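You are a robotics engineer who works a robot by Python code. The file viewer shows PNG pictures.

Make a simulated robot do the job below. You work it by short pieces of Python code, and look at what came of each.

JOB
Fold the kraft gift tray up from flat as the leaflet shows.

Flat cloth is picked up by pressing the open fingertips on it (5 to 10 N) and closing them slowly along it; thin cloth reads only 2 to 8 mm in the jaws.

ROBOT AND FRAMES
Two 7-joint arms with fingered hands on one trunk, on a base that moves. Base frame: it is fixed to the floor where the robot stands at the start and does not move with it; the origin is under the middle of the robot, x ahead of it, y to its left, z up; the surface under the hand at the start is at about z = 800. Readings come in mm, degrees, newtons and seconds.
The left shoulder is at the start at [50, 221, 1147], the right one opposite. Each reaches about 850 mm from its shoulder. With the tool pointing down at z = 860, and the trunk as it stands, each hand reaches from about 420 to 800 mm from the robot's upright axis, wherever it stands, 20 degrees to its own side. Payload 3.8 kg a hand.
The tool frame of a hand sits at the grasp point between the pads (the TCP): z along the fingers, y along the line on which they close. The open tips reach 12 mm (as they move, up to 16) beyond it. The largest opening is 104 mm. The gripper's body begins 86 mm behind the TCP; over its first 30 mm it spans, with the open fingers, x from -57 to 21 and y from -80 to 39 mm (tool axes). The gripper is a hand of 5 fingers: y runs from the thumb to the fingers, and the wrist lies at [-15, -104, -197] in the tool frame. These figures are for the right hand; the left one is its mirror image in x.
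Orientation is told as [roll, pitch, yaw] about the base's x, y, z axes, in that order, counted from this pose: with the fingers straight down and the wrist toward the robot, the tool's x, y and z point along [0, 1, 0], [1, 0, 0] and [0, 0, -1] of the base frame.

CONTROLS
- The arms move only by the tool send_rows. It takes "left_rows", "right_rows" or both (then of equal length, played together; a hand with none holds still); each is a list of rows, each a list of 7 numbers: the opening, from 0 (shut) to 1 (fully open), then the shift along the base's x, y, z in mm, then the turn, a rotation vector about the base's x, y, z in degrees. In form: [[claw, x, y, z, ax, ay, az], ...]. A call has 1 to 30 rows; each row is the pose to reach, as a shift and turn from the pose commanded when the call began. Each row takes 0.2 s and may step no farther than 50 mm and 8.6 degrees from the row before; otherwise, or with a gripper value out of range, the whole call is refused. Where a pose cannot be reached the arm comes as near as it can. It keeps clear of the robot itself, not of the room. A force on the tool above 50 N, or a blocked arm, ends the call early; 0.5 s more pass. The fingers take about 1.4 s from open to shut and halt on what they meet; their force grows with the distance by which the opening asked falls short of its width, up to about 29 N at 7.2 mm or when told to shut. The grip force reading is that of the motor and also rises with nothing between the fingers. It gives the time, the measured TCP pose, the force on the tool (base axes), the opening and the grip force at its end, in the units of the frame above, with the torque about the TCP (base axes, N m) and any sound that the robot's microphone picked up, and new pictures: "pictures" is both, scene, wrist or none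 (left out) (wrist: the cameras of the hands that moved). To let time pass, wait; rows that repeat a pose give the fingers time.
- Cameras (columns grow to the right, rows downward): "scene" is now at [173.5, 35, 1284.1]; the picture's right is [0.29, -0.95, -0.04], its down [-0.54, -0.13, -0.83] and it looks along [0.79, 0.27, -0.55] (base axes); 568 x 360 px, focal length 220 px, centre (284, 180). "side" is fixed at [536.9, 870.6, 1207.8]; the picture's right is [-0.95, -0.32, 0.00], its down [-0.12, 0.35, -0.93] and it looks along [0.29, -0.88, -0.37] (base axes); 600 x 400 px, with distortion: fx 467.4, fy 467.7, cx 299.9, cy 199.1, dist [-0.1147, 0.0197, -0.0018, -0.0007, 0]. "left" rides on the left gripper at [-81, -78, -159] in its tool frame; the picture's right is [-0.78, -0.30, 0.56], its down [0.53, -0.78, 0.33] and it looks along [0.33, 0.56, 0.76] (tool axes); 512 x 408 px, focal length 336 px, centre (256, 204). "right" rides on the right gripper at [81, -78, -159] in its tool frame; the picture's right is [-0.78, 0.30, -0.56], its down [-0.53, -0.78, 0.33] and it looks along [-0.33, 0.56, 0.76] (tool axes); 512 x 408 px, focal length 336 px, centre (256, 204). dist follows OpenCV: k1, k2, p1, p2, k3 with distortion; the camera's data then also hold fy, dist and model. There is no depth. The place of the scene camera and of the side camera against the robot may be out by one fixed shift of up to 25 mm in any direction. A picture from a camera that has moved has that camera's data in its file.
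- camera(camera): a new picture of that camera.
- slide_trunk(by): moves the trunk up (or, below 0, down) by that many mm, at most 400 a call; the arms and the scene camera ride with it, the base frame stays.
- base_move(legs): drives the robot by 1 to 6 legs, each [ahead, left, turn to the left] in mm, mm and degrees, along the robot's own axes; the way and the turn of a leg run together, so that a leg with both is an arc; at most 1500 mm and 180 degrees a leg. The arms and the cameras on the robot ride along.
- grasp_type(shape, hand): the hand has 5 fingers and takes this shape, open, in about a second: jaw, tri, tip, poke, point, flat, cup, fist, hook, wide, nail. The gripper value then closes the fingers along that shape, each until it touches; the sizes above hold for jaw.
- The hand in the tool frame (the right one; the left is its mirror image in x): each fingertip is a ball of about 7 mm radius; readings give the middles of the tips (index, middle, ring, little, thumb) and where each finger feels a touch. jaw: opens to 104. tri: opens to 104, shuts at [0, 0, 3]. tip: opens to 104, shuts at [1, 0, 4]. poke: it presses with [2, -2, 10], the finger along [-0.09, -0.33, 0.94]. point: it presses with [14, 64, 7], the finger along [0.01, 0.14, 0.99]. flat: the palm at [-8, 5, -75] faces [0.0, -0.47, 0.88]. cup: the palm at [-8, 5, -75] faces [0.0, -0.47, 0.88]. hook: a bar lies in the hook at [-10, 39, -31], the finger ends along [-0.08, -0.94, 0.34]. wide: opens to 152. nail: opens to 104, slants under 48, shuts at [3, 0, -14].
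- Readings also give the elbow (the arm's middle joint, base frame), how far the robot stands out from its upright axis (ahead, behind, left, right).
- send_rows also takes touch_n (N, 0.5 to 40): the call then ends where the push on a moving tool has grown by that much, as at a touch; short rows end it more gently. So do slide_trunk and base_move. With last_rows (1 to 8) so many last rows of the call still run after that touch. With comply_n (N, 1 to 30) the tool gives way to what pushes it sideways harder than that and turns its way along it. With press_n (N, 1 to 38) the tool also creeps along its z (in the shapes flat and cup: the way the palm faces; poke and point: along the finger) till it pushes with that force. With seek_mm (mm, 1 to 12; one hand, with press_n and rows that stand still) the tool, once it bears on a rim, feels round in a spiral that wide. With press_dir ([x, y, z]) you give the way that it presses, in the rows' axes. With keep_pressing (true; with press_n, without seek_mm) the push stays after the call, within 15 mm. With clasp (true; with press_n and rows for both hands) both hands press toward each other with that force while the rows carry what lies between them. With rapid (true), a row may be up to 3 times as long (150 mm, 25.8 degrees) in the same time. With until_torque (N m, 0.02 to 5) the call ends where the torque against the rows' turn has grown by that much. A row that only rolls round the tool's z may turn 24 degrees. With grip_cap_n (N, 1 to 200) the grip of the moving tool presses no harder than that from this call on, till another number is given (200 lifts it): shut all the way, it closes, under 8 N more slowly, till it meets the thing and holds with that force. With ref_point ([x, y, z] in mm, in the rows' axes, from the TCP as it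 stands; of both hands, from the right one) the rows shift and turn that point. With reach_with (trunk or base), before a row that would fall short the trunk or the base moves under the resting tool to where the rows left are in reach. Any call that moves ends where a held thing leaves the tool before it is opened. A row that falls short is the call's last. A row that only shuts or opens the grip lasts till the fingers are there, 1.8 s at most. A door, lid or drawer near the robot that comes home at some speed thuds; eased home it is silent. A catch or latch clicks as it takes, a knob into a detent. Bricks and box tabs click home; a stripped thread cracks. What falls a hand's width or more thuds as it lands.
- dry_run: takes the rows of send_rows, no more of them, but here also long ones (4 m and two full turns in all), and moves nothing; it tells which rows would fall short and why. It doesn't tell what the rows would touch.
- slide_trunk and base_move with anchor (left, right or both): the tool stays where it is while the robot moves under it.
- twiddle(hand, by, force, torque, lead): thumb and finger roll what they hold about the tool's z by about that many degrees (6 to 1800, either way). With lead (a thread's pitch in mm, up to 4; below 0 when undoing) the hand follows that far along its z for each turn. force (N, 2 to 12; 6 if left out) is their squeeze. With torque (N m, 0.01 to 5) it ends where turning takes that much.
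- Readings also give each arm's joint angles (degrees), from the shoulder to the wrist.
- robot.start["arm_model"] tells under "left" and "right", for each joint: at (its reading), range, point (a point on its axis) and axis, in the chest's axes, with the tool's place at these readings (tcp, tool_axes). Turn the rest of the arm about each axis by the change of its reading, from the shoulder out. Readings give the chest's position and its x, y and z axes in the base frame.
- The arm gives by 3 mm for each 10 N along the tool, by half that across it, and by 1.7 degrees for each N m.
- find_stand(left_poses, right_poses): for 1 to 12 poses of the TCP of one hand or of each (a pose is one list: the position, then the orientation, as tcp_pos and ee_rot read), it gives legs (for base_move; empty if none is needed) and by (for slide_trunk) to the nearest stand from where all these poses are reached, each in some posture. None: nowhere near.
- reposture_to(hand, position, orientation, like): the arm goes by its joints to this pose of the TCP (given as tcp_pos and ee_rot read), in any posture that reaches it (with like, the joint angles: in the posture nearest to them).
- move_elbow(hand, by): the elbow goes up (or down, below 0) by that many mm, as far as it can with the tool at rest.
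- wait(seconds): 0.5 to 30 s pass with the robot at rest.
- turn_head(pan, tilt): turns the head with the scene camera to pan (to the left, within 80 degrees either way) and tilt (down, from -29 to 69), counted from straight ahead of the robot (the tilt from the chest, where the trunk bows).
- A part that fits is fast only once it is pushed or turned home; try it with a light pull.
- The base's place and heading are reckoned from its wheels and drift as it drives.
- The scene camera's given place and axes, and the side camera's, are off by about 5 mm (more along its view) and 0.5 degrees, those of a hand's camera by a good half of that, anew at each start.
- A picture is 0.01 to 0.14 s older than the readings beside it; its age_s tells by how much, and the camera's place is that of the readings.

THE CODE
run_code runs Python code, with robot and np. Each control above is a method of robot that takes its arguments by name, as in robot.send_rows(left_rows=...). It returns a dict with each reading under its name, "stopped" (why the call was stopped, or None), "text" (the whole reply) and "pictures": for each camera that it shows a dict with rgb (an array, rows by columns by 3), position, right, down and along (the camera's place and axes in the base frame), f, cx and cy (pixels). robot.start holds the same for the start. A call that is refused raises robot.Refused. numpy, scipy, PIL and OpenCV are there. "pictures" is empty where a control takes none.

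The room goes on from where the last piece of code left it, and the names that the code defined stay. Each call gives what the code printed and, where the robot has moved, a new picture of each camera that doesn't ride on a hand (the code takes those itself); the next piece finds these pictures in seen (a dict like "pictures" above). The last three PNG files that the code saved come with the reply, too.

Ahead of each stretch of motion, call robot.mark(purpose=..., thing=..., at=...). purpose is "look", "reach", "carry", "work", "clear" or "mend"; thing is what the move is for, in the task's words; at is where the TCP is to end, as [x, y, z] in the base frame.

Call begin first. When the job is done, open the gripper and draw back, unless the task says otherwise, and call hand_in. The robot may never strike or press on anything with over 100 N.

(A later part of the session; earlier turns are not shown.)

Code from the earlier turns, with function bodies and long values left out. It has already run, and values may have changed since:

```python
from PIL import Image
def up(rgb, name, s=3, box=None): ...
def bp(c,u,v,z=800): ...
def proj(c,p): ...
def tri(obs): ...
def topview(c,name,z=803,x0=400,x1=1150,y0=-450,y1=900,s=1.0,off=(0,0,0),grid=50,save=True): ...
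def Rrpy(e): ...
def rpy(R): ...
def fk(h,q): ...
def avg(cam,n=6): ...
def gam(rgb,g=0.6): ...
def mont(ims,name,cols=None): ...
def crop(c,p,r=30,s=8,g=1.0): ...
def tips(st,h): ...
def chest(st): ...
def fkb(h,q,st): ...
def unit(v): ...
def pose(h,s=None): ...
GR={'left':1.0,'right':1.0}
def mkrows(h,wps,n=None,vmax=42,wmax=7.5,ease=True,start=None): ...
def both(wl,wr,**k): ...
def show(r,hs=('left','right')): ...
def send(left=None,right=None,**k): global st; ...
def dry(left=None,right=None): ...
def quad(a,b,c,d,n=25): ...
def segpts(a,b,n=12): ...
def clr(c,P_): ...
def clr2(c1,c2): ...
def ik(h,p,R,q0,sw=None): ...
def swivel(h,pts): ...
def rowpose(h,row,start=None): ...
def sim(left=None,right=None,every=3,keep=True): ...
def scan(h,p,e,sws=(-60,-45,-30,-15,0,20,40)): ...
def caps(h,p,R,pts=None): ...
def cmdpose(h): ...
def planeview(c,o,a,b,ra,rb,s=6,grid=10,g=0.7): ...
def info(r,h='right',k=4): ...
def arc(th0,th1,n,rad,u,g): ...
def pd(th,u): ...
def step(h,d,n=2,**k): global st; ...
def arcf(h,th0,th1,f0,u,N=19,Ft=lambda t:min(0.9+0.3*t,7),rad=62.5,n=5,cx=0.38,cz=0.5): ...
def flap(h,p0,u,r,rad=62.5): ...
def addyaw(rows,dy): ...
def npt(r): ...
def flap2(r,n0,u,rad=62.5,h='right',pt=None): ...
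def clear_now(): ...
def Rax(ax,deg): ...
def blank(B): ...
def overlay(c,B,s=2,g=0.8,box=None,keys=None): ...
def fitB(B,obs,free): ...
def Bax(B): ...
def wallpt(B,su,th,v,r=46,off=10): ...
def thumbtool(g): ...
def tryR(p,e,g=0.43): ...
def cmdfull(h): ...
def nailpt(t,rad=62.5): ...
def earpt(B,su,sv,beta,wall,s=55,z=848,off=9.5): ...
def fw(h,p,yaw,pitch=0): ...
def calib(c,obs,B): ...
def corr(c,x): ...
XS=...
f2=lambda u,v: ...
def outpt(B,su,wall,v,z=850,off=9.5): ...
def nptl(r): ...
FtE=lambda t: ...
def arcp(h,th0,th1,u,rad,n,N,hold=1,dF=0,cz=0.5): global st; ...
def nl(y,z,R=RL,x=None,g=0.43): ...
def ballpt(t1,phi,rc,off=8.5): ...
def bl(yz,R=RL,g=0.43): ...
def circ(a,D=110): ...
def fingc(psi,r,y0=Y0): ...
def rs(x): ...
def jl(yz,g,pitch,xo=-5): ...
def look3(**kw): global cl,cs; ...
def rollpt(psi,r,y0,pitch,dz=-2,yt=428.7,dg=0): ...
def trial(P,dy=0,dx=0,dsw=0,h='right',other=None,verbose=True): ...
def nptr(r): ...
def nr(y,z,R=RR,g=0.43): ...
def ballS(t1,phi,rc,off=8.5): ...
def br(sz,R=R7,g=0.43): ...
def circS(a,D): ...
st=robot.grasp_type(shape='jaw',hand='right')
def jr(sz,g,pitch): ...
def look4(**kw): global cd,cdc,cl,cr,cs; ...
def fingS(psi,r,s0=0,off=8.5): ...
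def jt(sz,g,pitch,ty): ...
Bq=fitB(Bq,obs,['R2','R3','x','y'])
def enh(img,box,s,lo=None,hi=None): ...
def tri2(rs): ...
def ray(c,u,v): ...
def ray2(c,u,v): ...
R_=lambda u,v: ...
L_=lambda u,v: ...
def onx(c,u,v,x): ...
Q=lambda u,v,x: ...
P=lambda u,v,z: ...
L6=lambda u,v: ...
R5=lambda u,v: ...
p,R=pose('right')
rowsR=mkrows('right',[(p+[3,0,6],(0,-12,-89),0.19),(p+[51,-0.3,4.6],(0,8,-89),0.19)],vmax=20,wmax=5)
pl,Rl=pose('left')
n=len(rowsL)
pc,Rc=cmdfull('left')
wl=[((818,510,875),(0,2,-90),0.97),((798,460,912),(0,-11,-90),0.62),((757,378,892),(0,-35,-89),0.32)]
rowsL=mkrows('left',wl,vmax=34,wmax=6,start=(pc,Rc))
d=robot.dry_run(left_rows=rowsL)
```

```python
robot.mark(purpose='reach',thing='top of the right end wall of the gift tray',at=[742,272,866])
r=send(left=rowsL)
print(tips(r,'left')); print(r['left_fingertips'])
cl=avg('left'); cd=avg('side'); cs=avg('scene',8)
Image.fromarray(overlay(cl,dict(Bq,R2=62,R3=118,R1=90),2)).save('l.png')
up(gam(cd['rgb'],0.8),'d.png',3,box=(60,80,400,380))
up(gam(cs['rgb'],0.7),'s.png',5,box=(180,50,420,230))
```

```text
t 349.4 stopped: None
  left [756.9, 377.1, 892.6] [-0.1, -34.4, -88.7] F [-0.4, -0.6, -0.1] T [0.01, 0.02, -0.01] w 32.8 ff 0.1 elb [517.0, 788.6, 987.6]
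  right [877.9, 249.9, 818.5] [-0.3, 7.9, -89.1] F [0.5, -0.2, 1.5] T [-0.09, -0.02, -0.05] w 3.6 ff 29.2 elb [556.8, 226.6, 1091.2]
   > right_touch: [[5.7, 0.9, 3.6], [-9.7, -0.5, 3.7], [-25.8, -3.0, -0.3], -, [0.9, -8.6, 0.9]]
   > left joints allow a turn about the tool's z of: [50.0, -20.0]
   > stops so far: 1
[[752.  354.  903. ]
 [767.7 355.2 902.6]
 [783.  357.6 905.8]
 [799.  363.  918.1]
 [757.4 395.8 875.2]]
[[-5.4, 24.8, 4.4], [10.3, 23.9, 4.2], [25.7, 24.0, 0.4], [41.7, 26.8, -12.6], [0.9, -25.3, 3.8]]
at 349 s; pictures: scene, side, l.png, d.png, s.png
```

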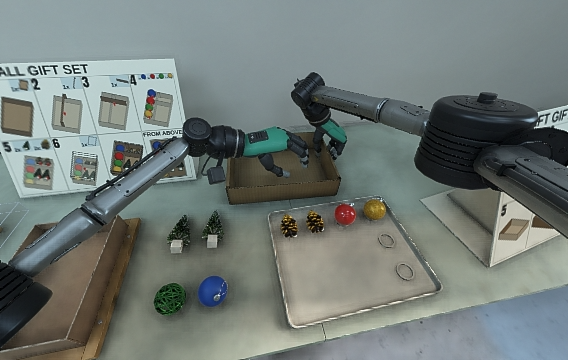

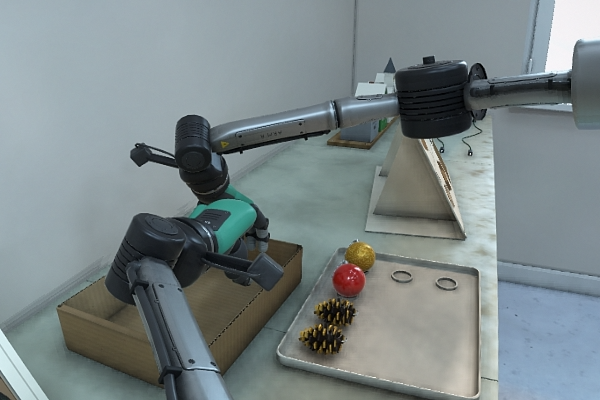

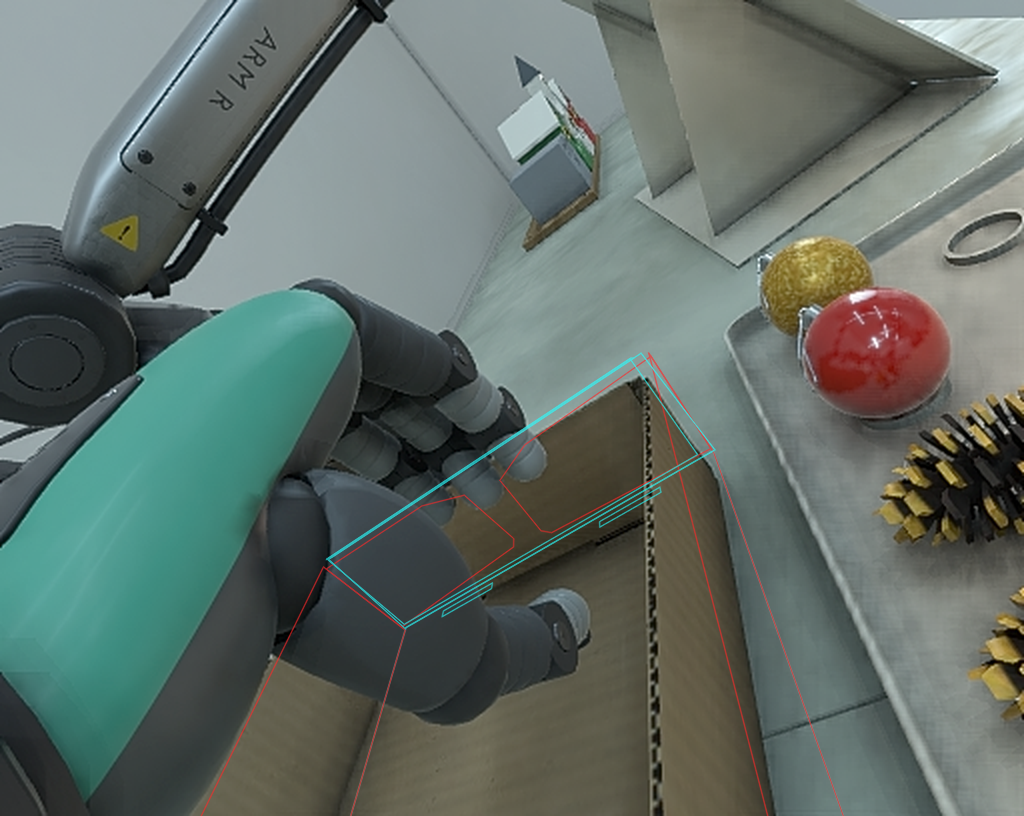

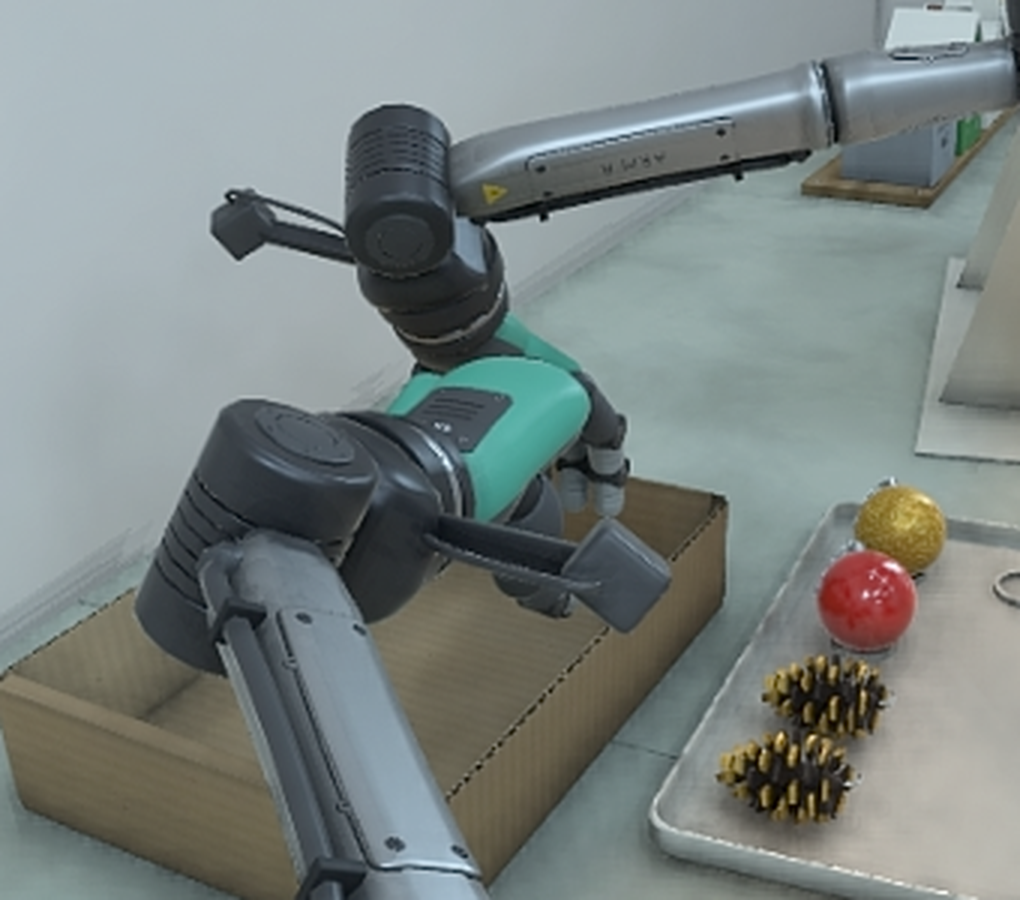

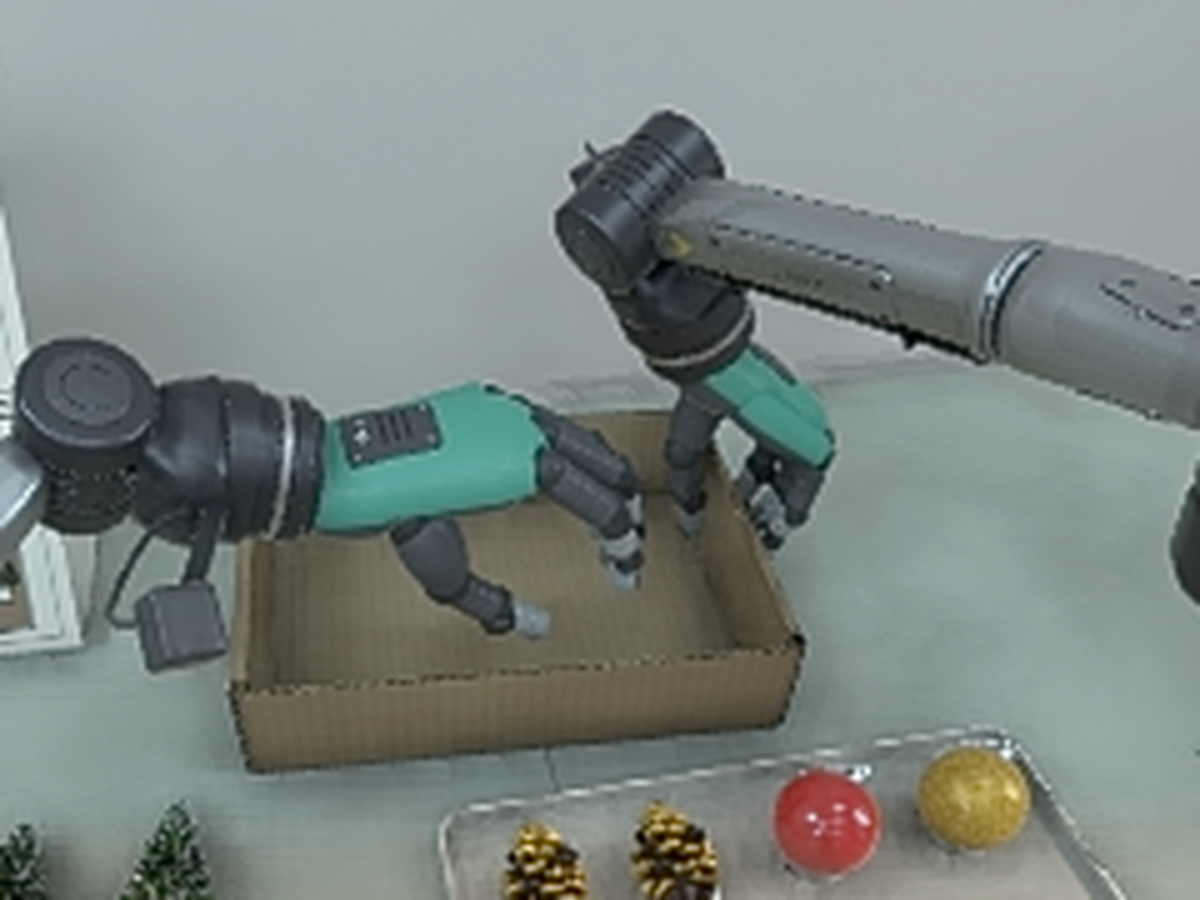

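```python
cr=avg('right'); cdc=corr(cd,XS)
print(XS)
up(gam(cr['rgb'],0.7),'r.png',2)
enh(cl['rgb'],(230,170,390,320),7,5,140).save('l.png')
print('scene near bottom corners',bp(cs,180+252/5,50+771/5,800),bp(cs,180+782/5,50+724/5,800))
print('scene near top corners',bp(cs,180+232/5,50+692/5,864),bp(cs,180+801/5,50+645/5,864))
print('side',bp(cdc,60+723/3,80+603/3,800),bp(cdc,60+20/3,80+805/3,800),bp(cdc,60+724/3,80+500/3,864))
print('left',bp(cl,718/2,477/2,800),bp(cl,645/2,380/2,864),bp(cl,655/2,810/2,864))
```

```text
[ -9.    3.3 -15.1  -4.8   4.9   1.2]
scene near bottom corners [765.4 534.5 800. ] [737.6 246.6 800. ]
scene near top corners [763.7 535.2 864. ] [737.2 250.3 864. ]
side [726.7 265.9 800. ] [957.7 526.7 800. ] [725.  270.8 864. ]
left [723.4 263.9 800. ] [721.4 270.2 864. ] [737.5 449.  864. ]
at 349 s; pictures: r.png, l.png
```

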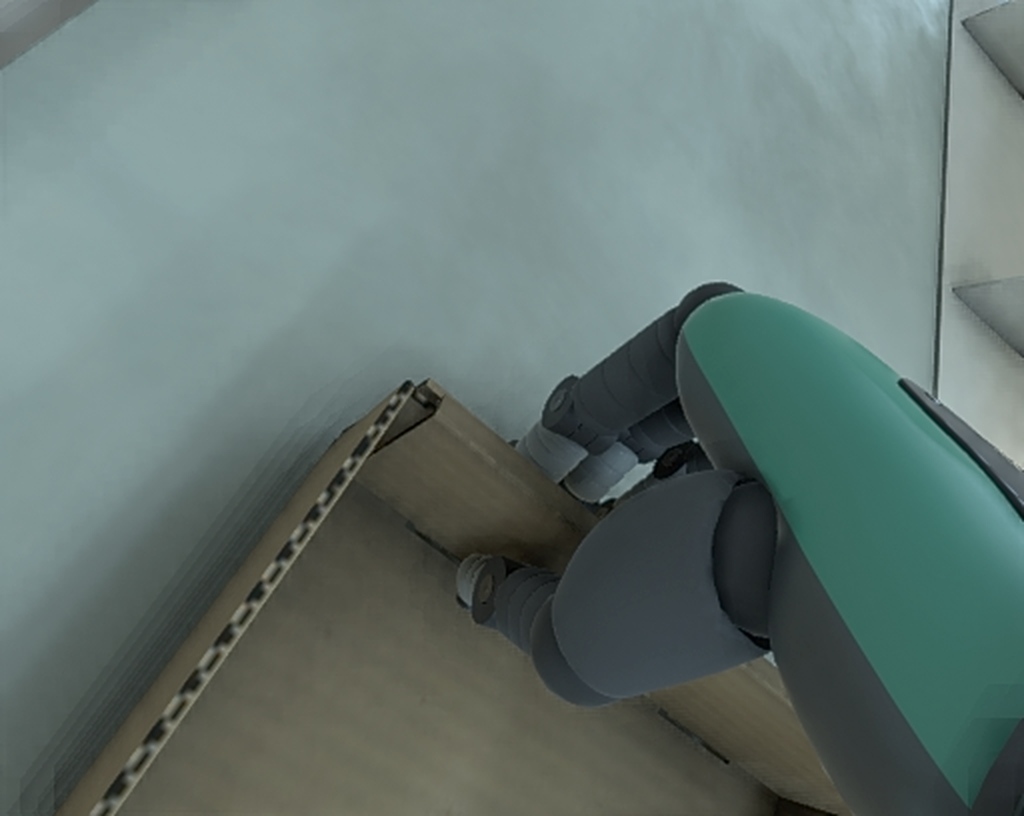

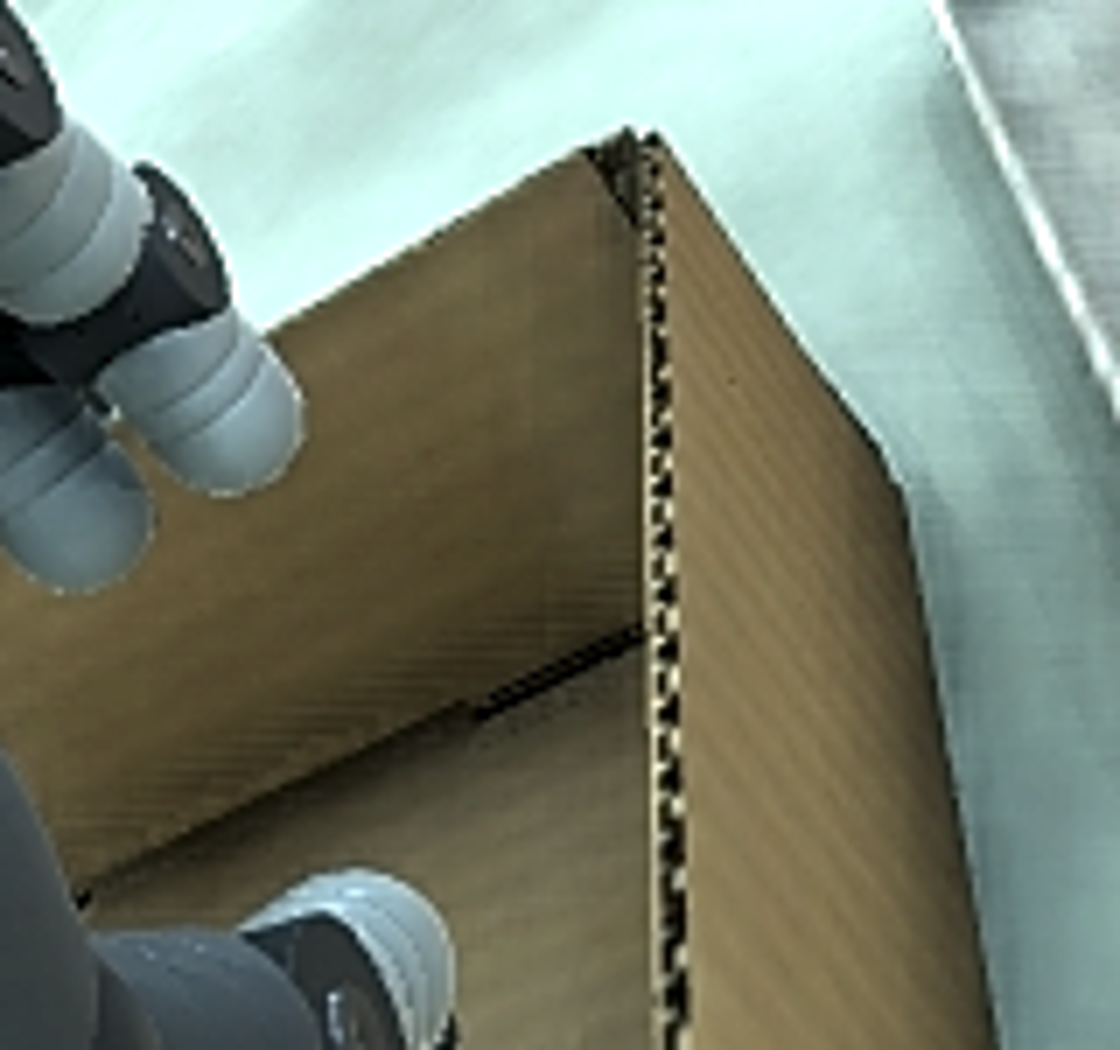

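```python
L7=lambda u,v:(230+u/7,170+v/7)
B0=dict(Bq,R1=90,R2=62,R3=118)
obs=[(cl,'N',3,*L7(652,137)),(cl,'N',(2,3),*L7(668,1040)),(cl,'N',(2,3),656/2,810/2),(cl,'N',0,*L7(897,480)),
     (cr,'F',3,408/2,386/2),(cr,'F',(2,3),97/2,812/2),
     (cdc,'L1',1,60+20/3,80+800/3),(cdc,'N',3,60+724/3,80+500/3)]
B1=fitB(B0,obs,['x','y','yaw'])
M=blank(B1); print(M['R2'].round(1)); print(M['N'].round(1))
Bq.update(B1)
Image.fromarray(overlay(cl,Bq,4,box=(200,150,400,330))).save('l.png')
Image.fromarray(overlay(cr,Bq,2)).save('r.png')
print('top near corner tri', tri2([ray2(cl,*L7(585,150)),ray2(cdc,60+713/3,80+493/3)]))
print('inner top on z=870', bp(cl,*L7(585,150),870),bp(cl,*L7(270,333),870))
print('slot edge',bp(cl,*L7(480,722),803),bp(cl,*L7(640,640),803))
```

```text
{'x': 839.9, 'y': 398.7, 'yaw': -6.1, 'N': 86.2, 'F': 84.8, 'FR': 90, 'FL': 90, 'NR': 92, 'NL': 90, 'L1': 89, 'L2': 90, 'L3': 90, 'R1': 90, 'R2': 62, 'R3': 118} res [ 3.  -0.4 -2.1 -0.8  2.7  3.1 -0.3 -2.6  3.2 -1.2  0.9  4.   1.2]
[[725.  269.7 865. ]
 [924.9 248.3 865. ]
 [925.5 254.  868.1]
 [725.6 275.4 868.1]]
[[722.3 272.  801.5]
 [751.7 547.4 801.5]
 [747.6 547.9 863.9]
 [718.1 272.4 863.9]]
top near corner tri (array([724.8, 287.5, 875.4]), [0.7, 0.7])
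inner top on z=870 [726.8 276.3 870. ] [774.7 271.1 870. ]
slot edge [789.7 270.3 803. ] [763.4 271.5 803. ]
at 349 s; pictures: l.png, r.png
```

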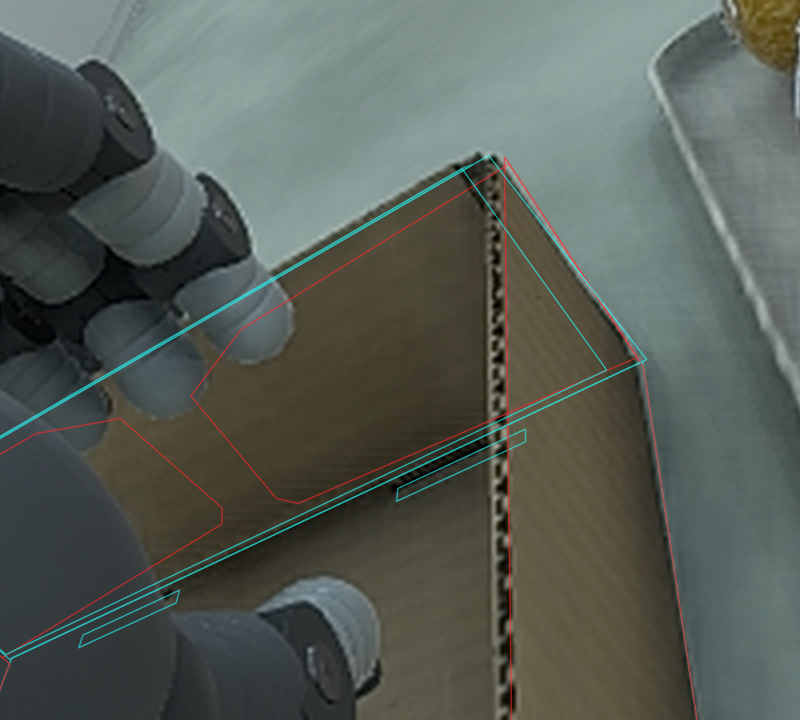

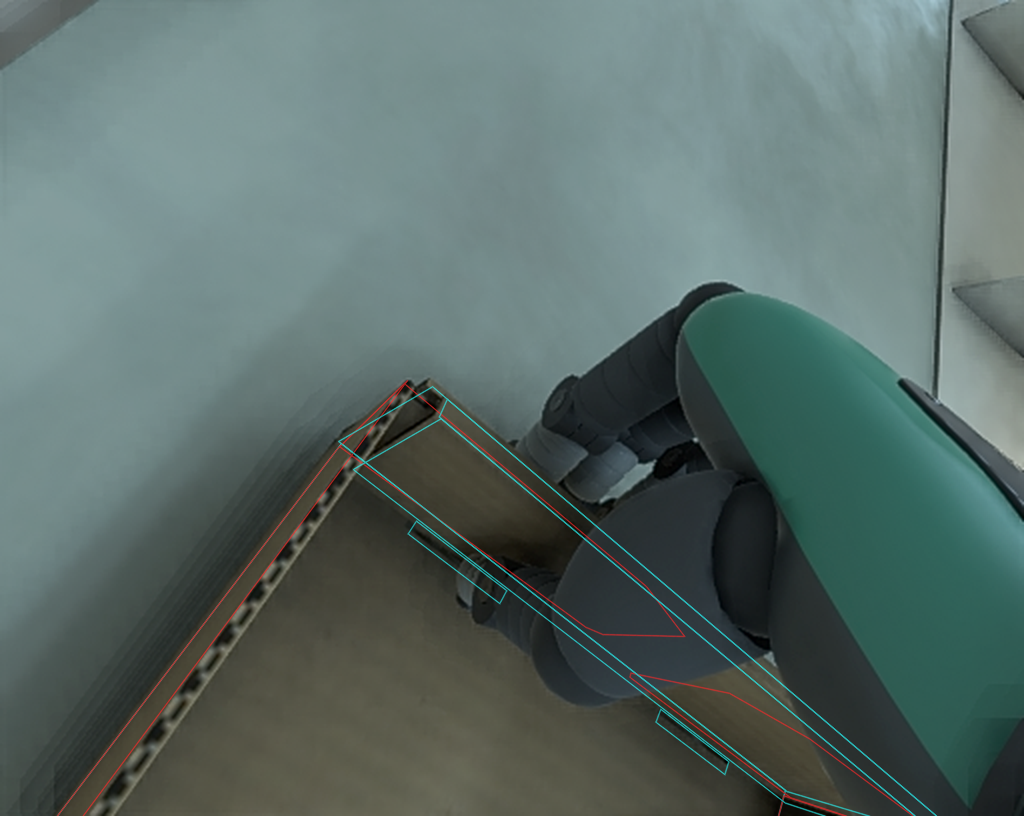

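```python
robot.mark(purpose='reach',thing='top of the right end wall of the gift tray',at=[743,292.4,871])
p,R=pose('left'); print(cmdfull('left')[0])
rowsL=mkrows('left',[((746,318,884),(0,-35,-90),None),((743,292.4,871.5),(0,-35,-90),None)],vmax=24)
d=robot.dry_run(left_rows=rowsL); print(d['text'])
if 'every row is in reach' in d['text']:
    r=send(left=rowsL)
    print(tips(r,'left'))
    cl=avg('left'); cd=avg('side'); cs=avg('scene',8); cr=avg('right')
    Image.fromarray(overlay(cl,Bq,4,box=(180,150,400,350))).save('l.png')
    up(gam(cr['rgb'],0.7),'r.png',2)
    up(gam(cs['rgb'],0.7),'s.png',7,box=(230,60,390,215))
```

```text
[756.9 378.4 892.8]
every row is in reach
left fingertips at the last pose, as now bent (base frame): [[737.0, 271.0, 882.0], [754.0, 271.0, 882.0], [770.0, 274.0, 885.0], [785.0, 278.0, 896.0], [743.0, 312.0, 854.0]]
t 350.9 stopped: None
  left [742.7, 291.7, 870.6] [-0.3, -34.7, -90.0] F [0.3, -0.5, 0.0] T [0.05, -0.01, 0.01] w 32.8 ff 0.0 elb [520.2, 716.4, 985.9]
  right [878.1, 249.9, 818.4] [-0.4, 8.1, -89.2] F [1.4, -0.4, 1.5] T [-0.06, -0.01, -0.02] w 3.6 ff 29.1 elb [556.8, 226.6, 1091.2]
   > right_touch: [[4.7, 1.5, 4.0], [-11.0, -1.4, 3.6], [-26.3, -3.7, -0.1], -, [-0.1, -9.5, 0.8]]
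   > left joints allow a turn about the tool's z of: [30.0, -20.0]
   > stops so far: 1
[[737.3 268.8 881.1]
 [753.  269.6 880.7]
 [768.4 271.7 883.8]
 [784.5 276.7 896. ]
 [743.6 310.3 853.1]]
at 351 s; pictures: scene, side, l.png, r.png, s.png
```

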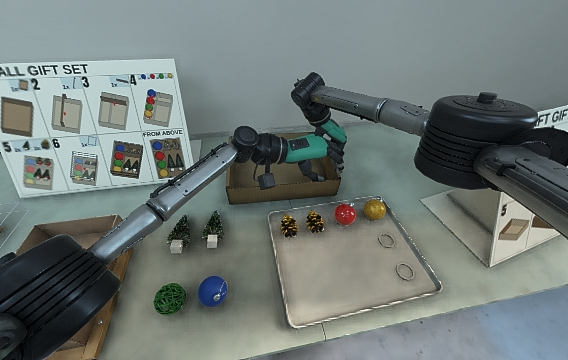

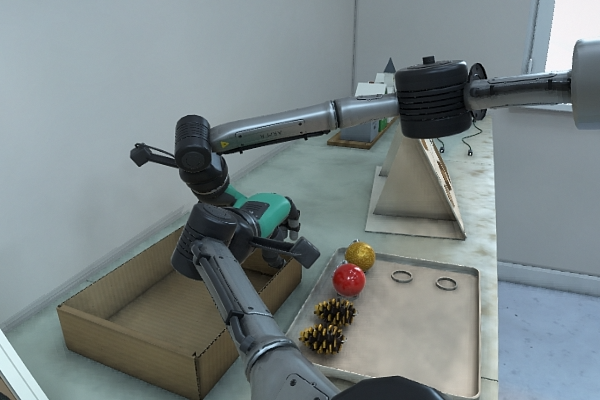

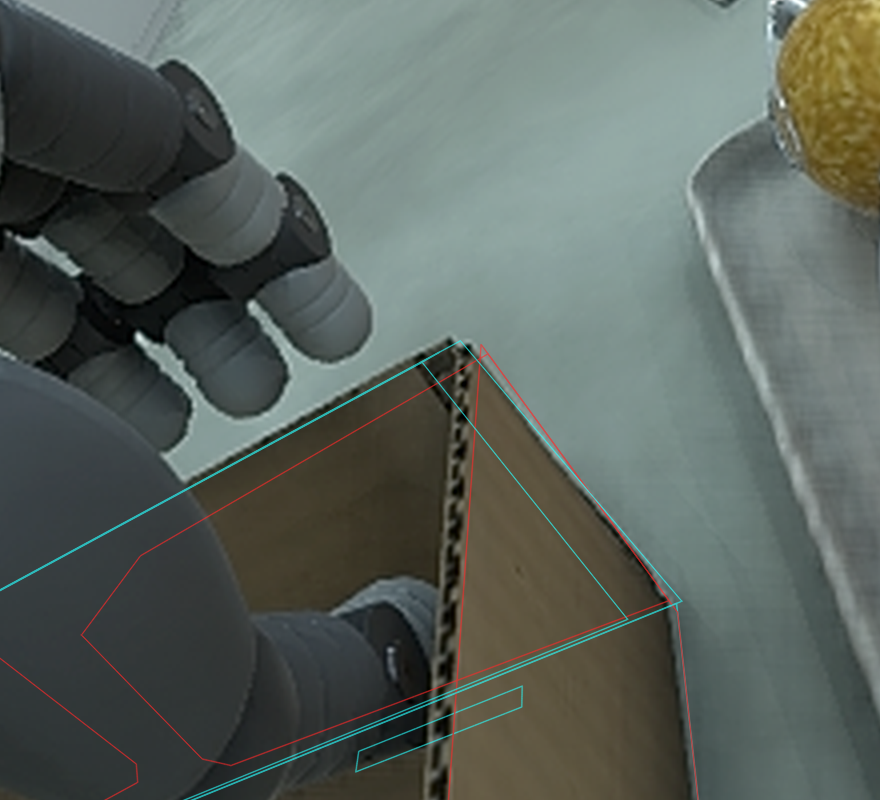

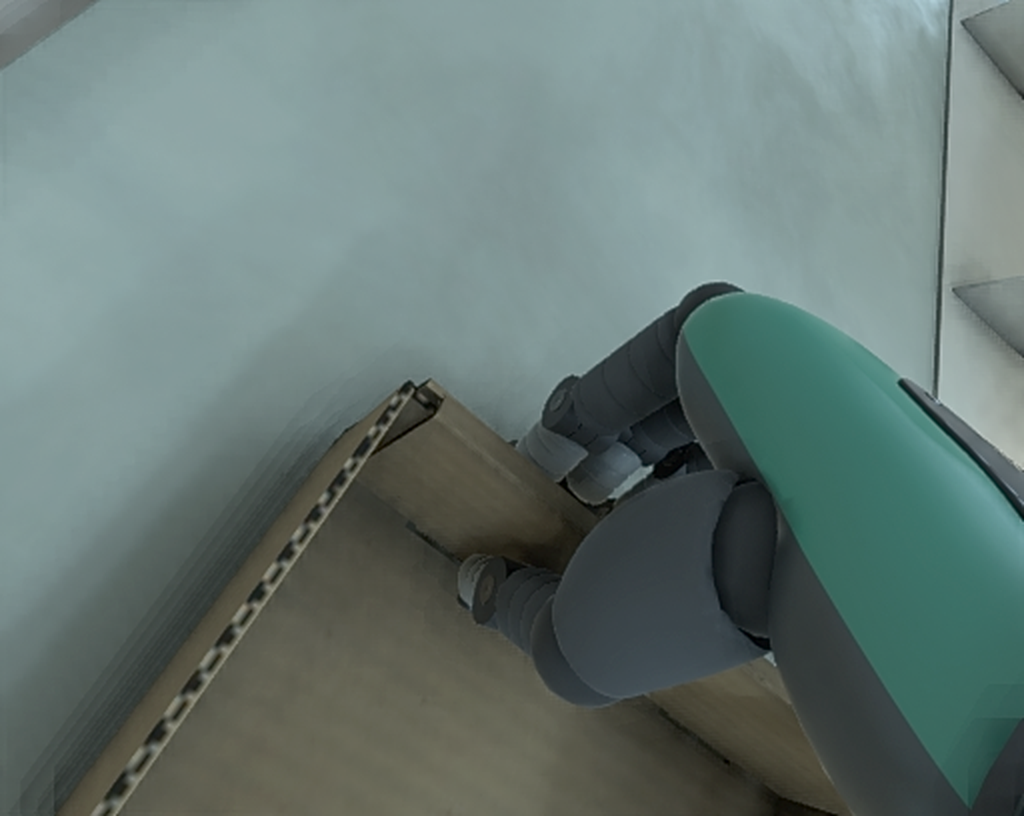

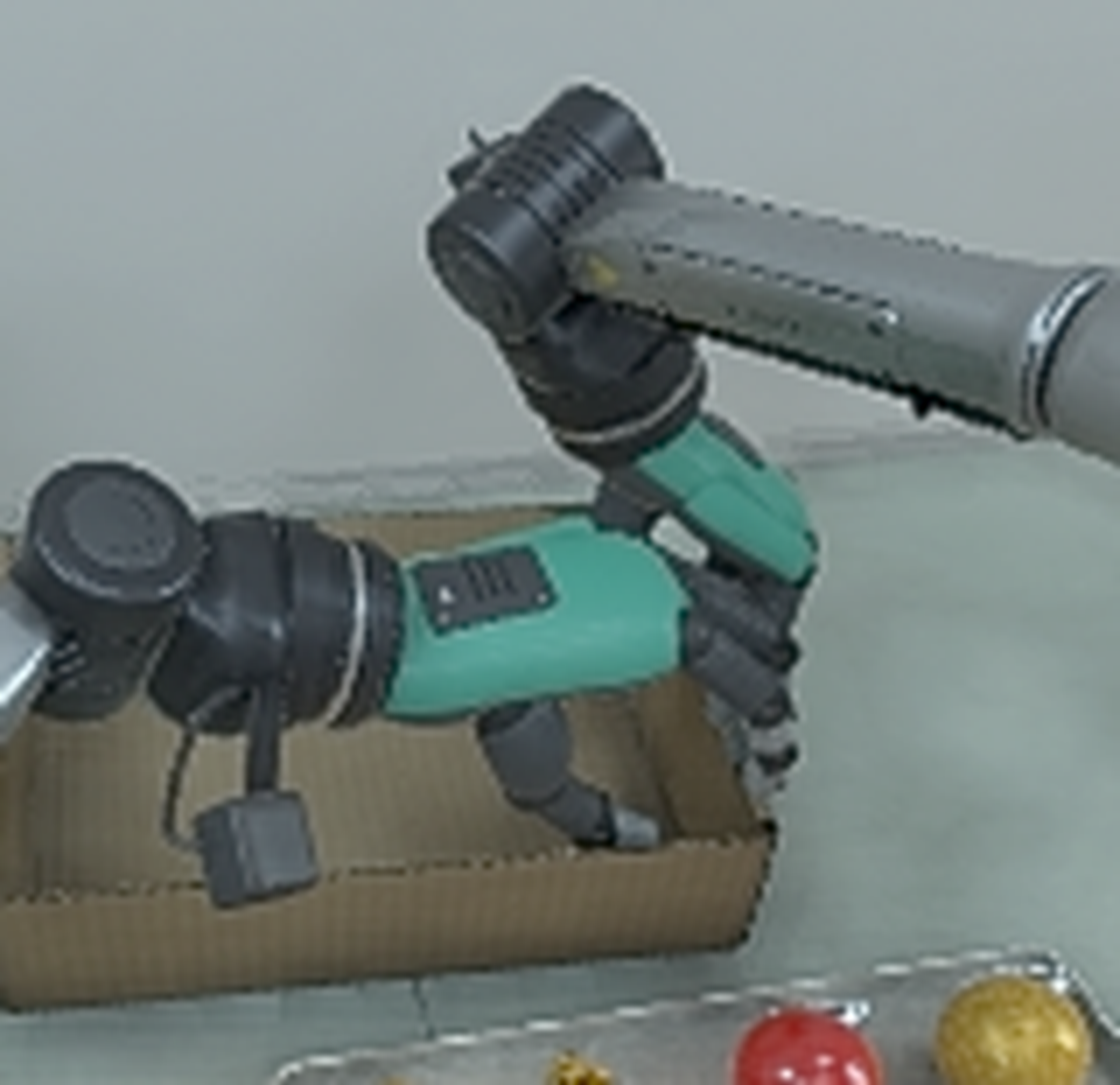

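```python
enh(cl['rgb'],(235,205,315,265),14,5,170).save('l.png')
enh(cs['rgb'],(318,150,352,196),24,10,170).save('s.png')
o_prev=np.array([756.9,377.1,892.6])+Rrpy((-0.1,-34.4,-88.7))@np.array([-81,-78,-159.])
d_prev=np.array([726.8,276.3,870])-o_prev; d_prev/=np.linalg.norm(d_prev)
print(o_prev, cl['position'])
print(bp(cl,180+418/4,150+355/4,870), tri2([(o_prev,d_prev),ray2(cl,180+418/4,150+355/4)]))
t=tips(st,'left')
print(proj(cs,t[0]),proj(cs,t[1]),[proj(cs,q) for q in blank(Bq)['R2']],proj(cs,blank(Bq)['N'][3]))
```

```text
[672.7 529.5 979.8] [661.5 446.9 957.9]
[725.5 276.4 870. ] (array([728.1, 269.7, 866.8]), [0.3, 0.3])
[[334.8 175.3]] [[332.1 171.2]] [array([[335.1, 183.2]]), array([[316.6, 136.8]]), array([[315. , 136.1]]), array([[333.2, 182.6]])] [[335.1 185.7]]
at 351 s; pictures: l.png, s.png
```

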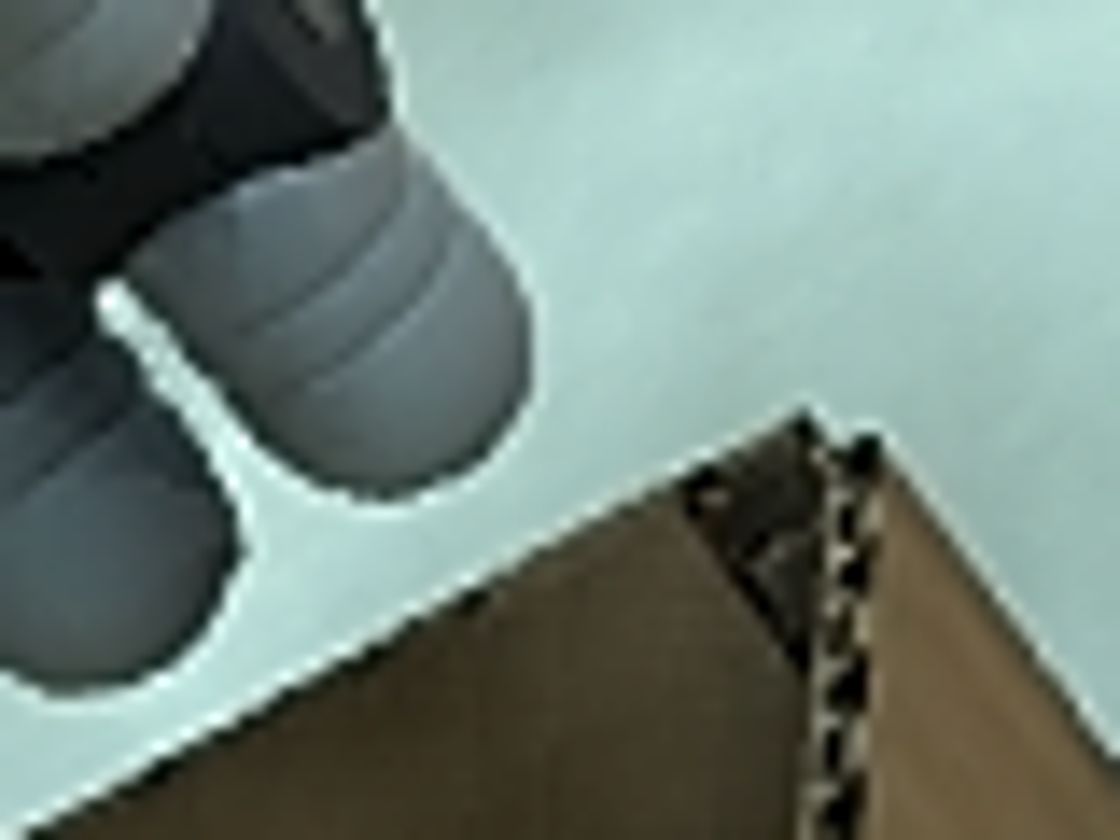

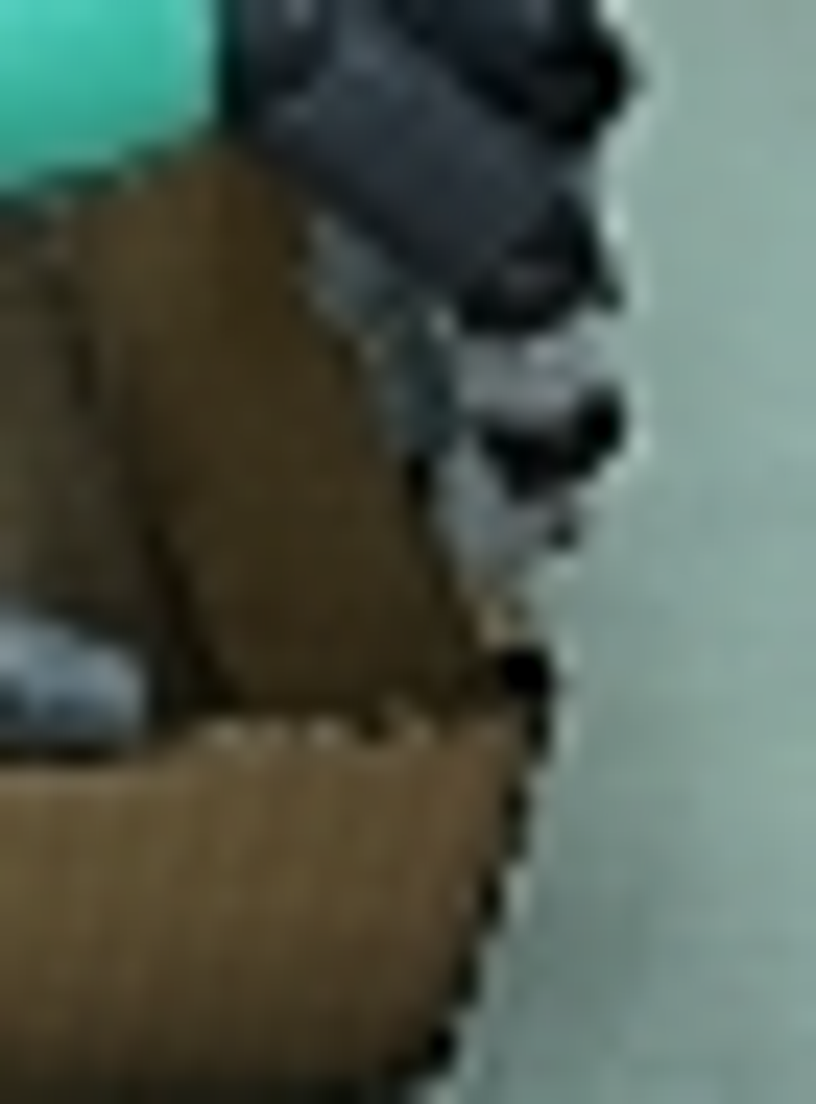

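```python
robot.mark(purpose='work',thing='top of the right end wall of the gift tray',at=[743,292,863])
g=GR['left']
rows=[[g,0,0.3,-2.5,0,0,0]]+[[g,0,0.5,-4,0,0,0]]*5
r=send(left=rows,press_n=16,press_dir=[0,0,-1],keep_pressing=True)
info(r,'left',0); print(tips(r,'left'))
cl=avg('left'); cr=avg('right')
Image.fromarray(overlay(cl,Bq,4,box=(180,150,400,350))).save('l.png')
enh(cr['rgb'],(150,170,410,408),4,10,130).save('r.png')
```

```text
t 352.6 stopped: None
  left [742.9, 291.6, 862.3] [0.5, -36.4, -90.6] F [-1.9, 1.3, 17.6] T [-0.44, -0.14, -0.01] w 34.8 ff 0.0 elb [516.0, 713.2, 978.4]
  right [877.7, 250.0, 818.6] [-0.3, 8.0, -89.3] F [4.1, -1.0, 0.2] T [-0.06, 0.03, 0.0] w 4.2 ff 28.8 elb [557.6, 227.1, 1089.0]
   > left_mean force: [-1.29, 2.04, 15.16]
   > left_still pressing with: 16
   > left_touch: [[-5.5, 22.0, 9.2], [12.7, 23.6, 11.2], -, -, -]
   > right_mean force: [4.0, -1.47, 0.29]
   > right_touch: [[5.5, 0.4, 4.2], [-10.1, 0.2, 4.6], [-25.8, -3.3, 0.3], -, [0.0, -9.3, 1.1]]
   > left joints allow a turn about the tool's z of: [30.0, -20.0]
   > stops so far: 1
  tip [736.8 270.6 873.2] tool [-5.9, 23.4, 3.7] touch [[-5.5, 22.0, 9.2], [12.7, 23.6, 11.2], None, None, None]
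  touch 0 [737.2 268.5 867.9] rel [ 0.4 -2.1 -5.3]
  touch 1 [755.4 265.9 867.4] rel [ 1.6 -2.5 -7.1]
[[736.8 270.6 873.2]
 [753.8 268.4 874.5]
 [768.4 271.9 876.4]
 [784.3 277.3 888.6]
 [744.  309.7 844.2]]
at 353 s; pictures: scene, side, l.png, r.png
```

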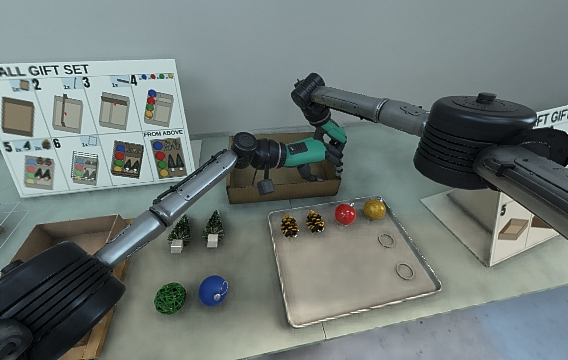

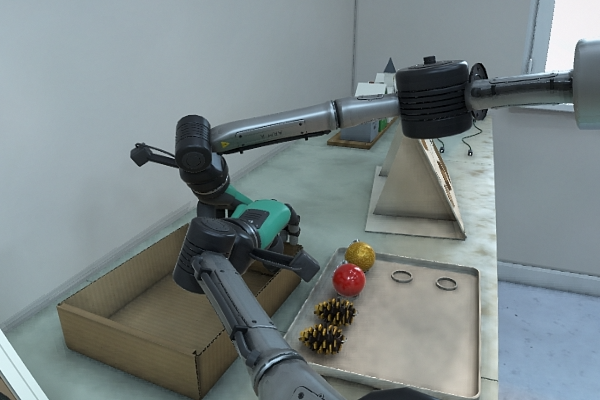

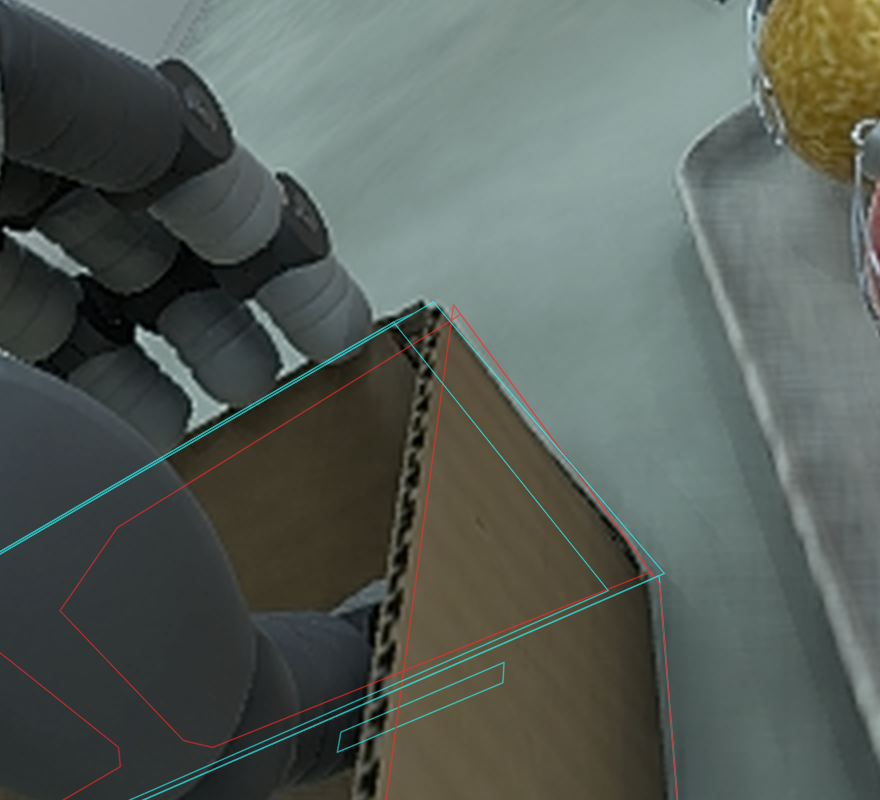

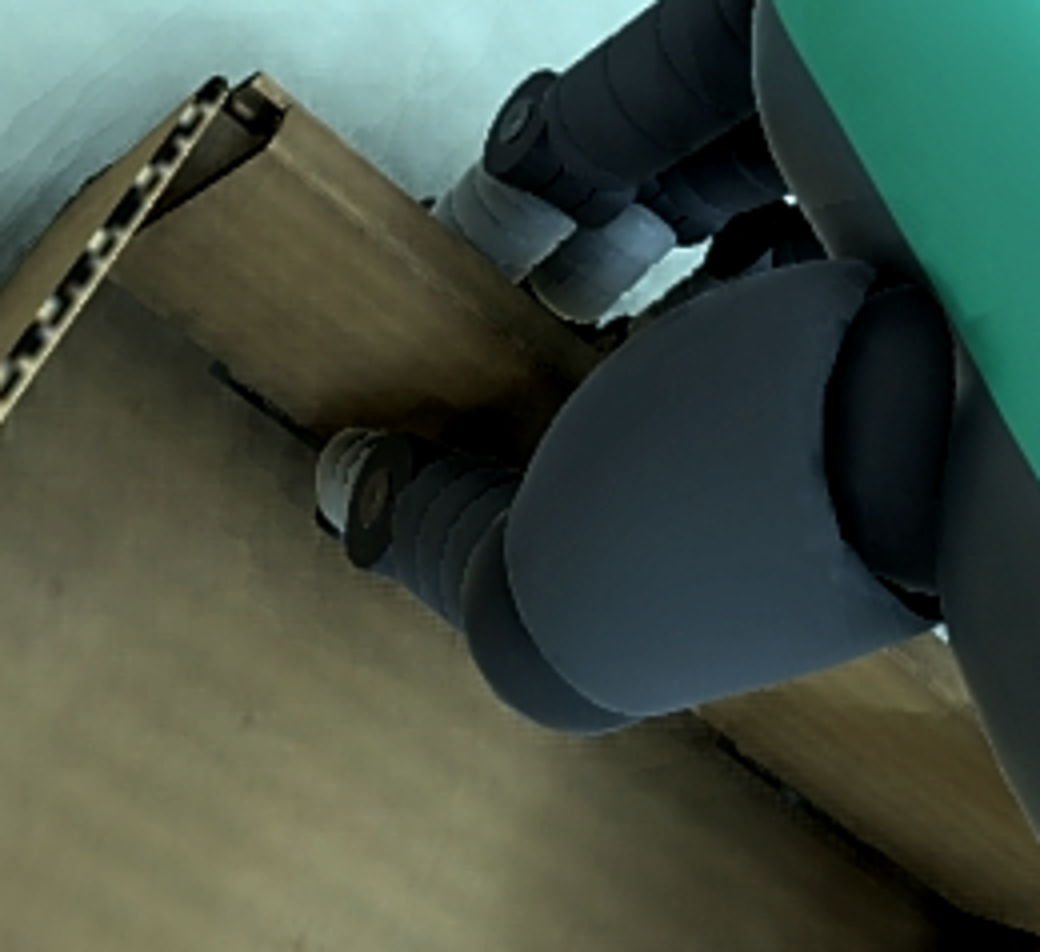

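```python
robot.mark(purpose='work',thing='right inner wall of the gift tray',at=[878,250,818])
rows=[[g,0,0,0,0,0,0] for g in (0.05,0.09,0.09)]
r=send(right=rows)
info(r,'left',0); info(r,'right',4); print(r['right_fingertips'])
cl=avg('left'); cr=avg('right')
Image.fromarray(overlay(cl,Bq,4,box=(180,150,400,350))).save('l.png')
enh(cr['rgb'],(150,170,410,408),4,10,130).save('r.png')
```

```text
t 353.9 stopped: None
  left [742.8, 292.0, 864.9] [0.4, -36.3, -90.4] F [-0.2, 1.2, 16.4] T [-0.41, -0.11, -0.03] w 31.3 ff 0.0 elb [513.0, 709.3, 980.1]
  right [877.9, 252.3, 819.2] [-0.4, 8.1, -89.3] F [-0.5, 0.3, 0.5] T [-0.03, 0.01, 0.02] w 7.3 ff 7.9 elb [556.0, 228.1, 1089.3]
   > left_mean force: [-0.38, 0.92, 16.83]
   > left_still pressing with: 16
   > left_touch: [[-5.5, 20.9, 8.8], [13.8, 23.0, 9.7], -, -, -]
   > right_mean force: [1.97, -0.05, 0.3]
   > right_touch: [[6.8, 1.7, 4.5], [-10.3, -0.1, 4.3], -, -, [-0.1, -8.2, 2.1]]
   > right joints allow a turn about the tool's z of: [10.0, -100.0]
   > stops so far: 1
  tip [736.8 271.  875.7] tool [-5.9, 23.4, 3.7] touch [[-5.5, 20.9, 8.8], [13.8, 23.0, 9.7], None, None, None]
  touch 0 [737.2 270.  870.2] rel [ 0.4 -1.  -5.6]
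  touch 1 [756.5 267.7 870.8] rel [ 2.6 -1.8 -5.6]
  tip [878.8 268.2 818.6] tool [1.1, -15.6, 2.8] touch [[6.8, 1.7, 4.5], [-10.3, -0.1, 4.3], None, None, [-0.1, -8.2, 2.1]]
  touch 0 [884.7 251.3 814.5] rel [1.5 6.5 0.6]
  touch 1 [867.6 252.9 815. ] rel [0.6 7.6 1. ]
  touch 4 [877.7 260.7 818.3] rel [-1.1 -7.4 -0.3]
[[5.2, 8.2, 4.2], [-11.0, 7.6, 4.2], [-26.8, 6.8, -1.0], [-43.1, 8.1, -12.7], [1.1, -15.6, 2.8]]
at 354 s; pictures: scene, side, l.png, r.png
```

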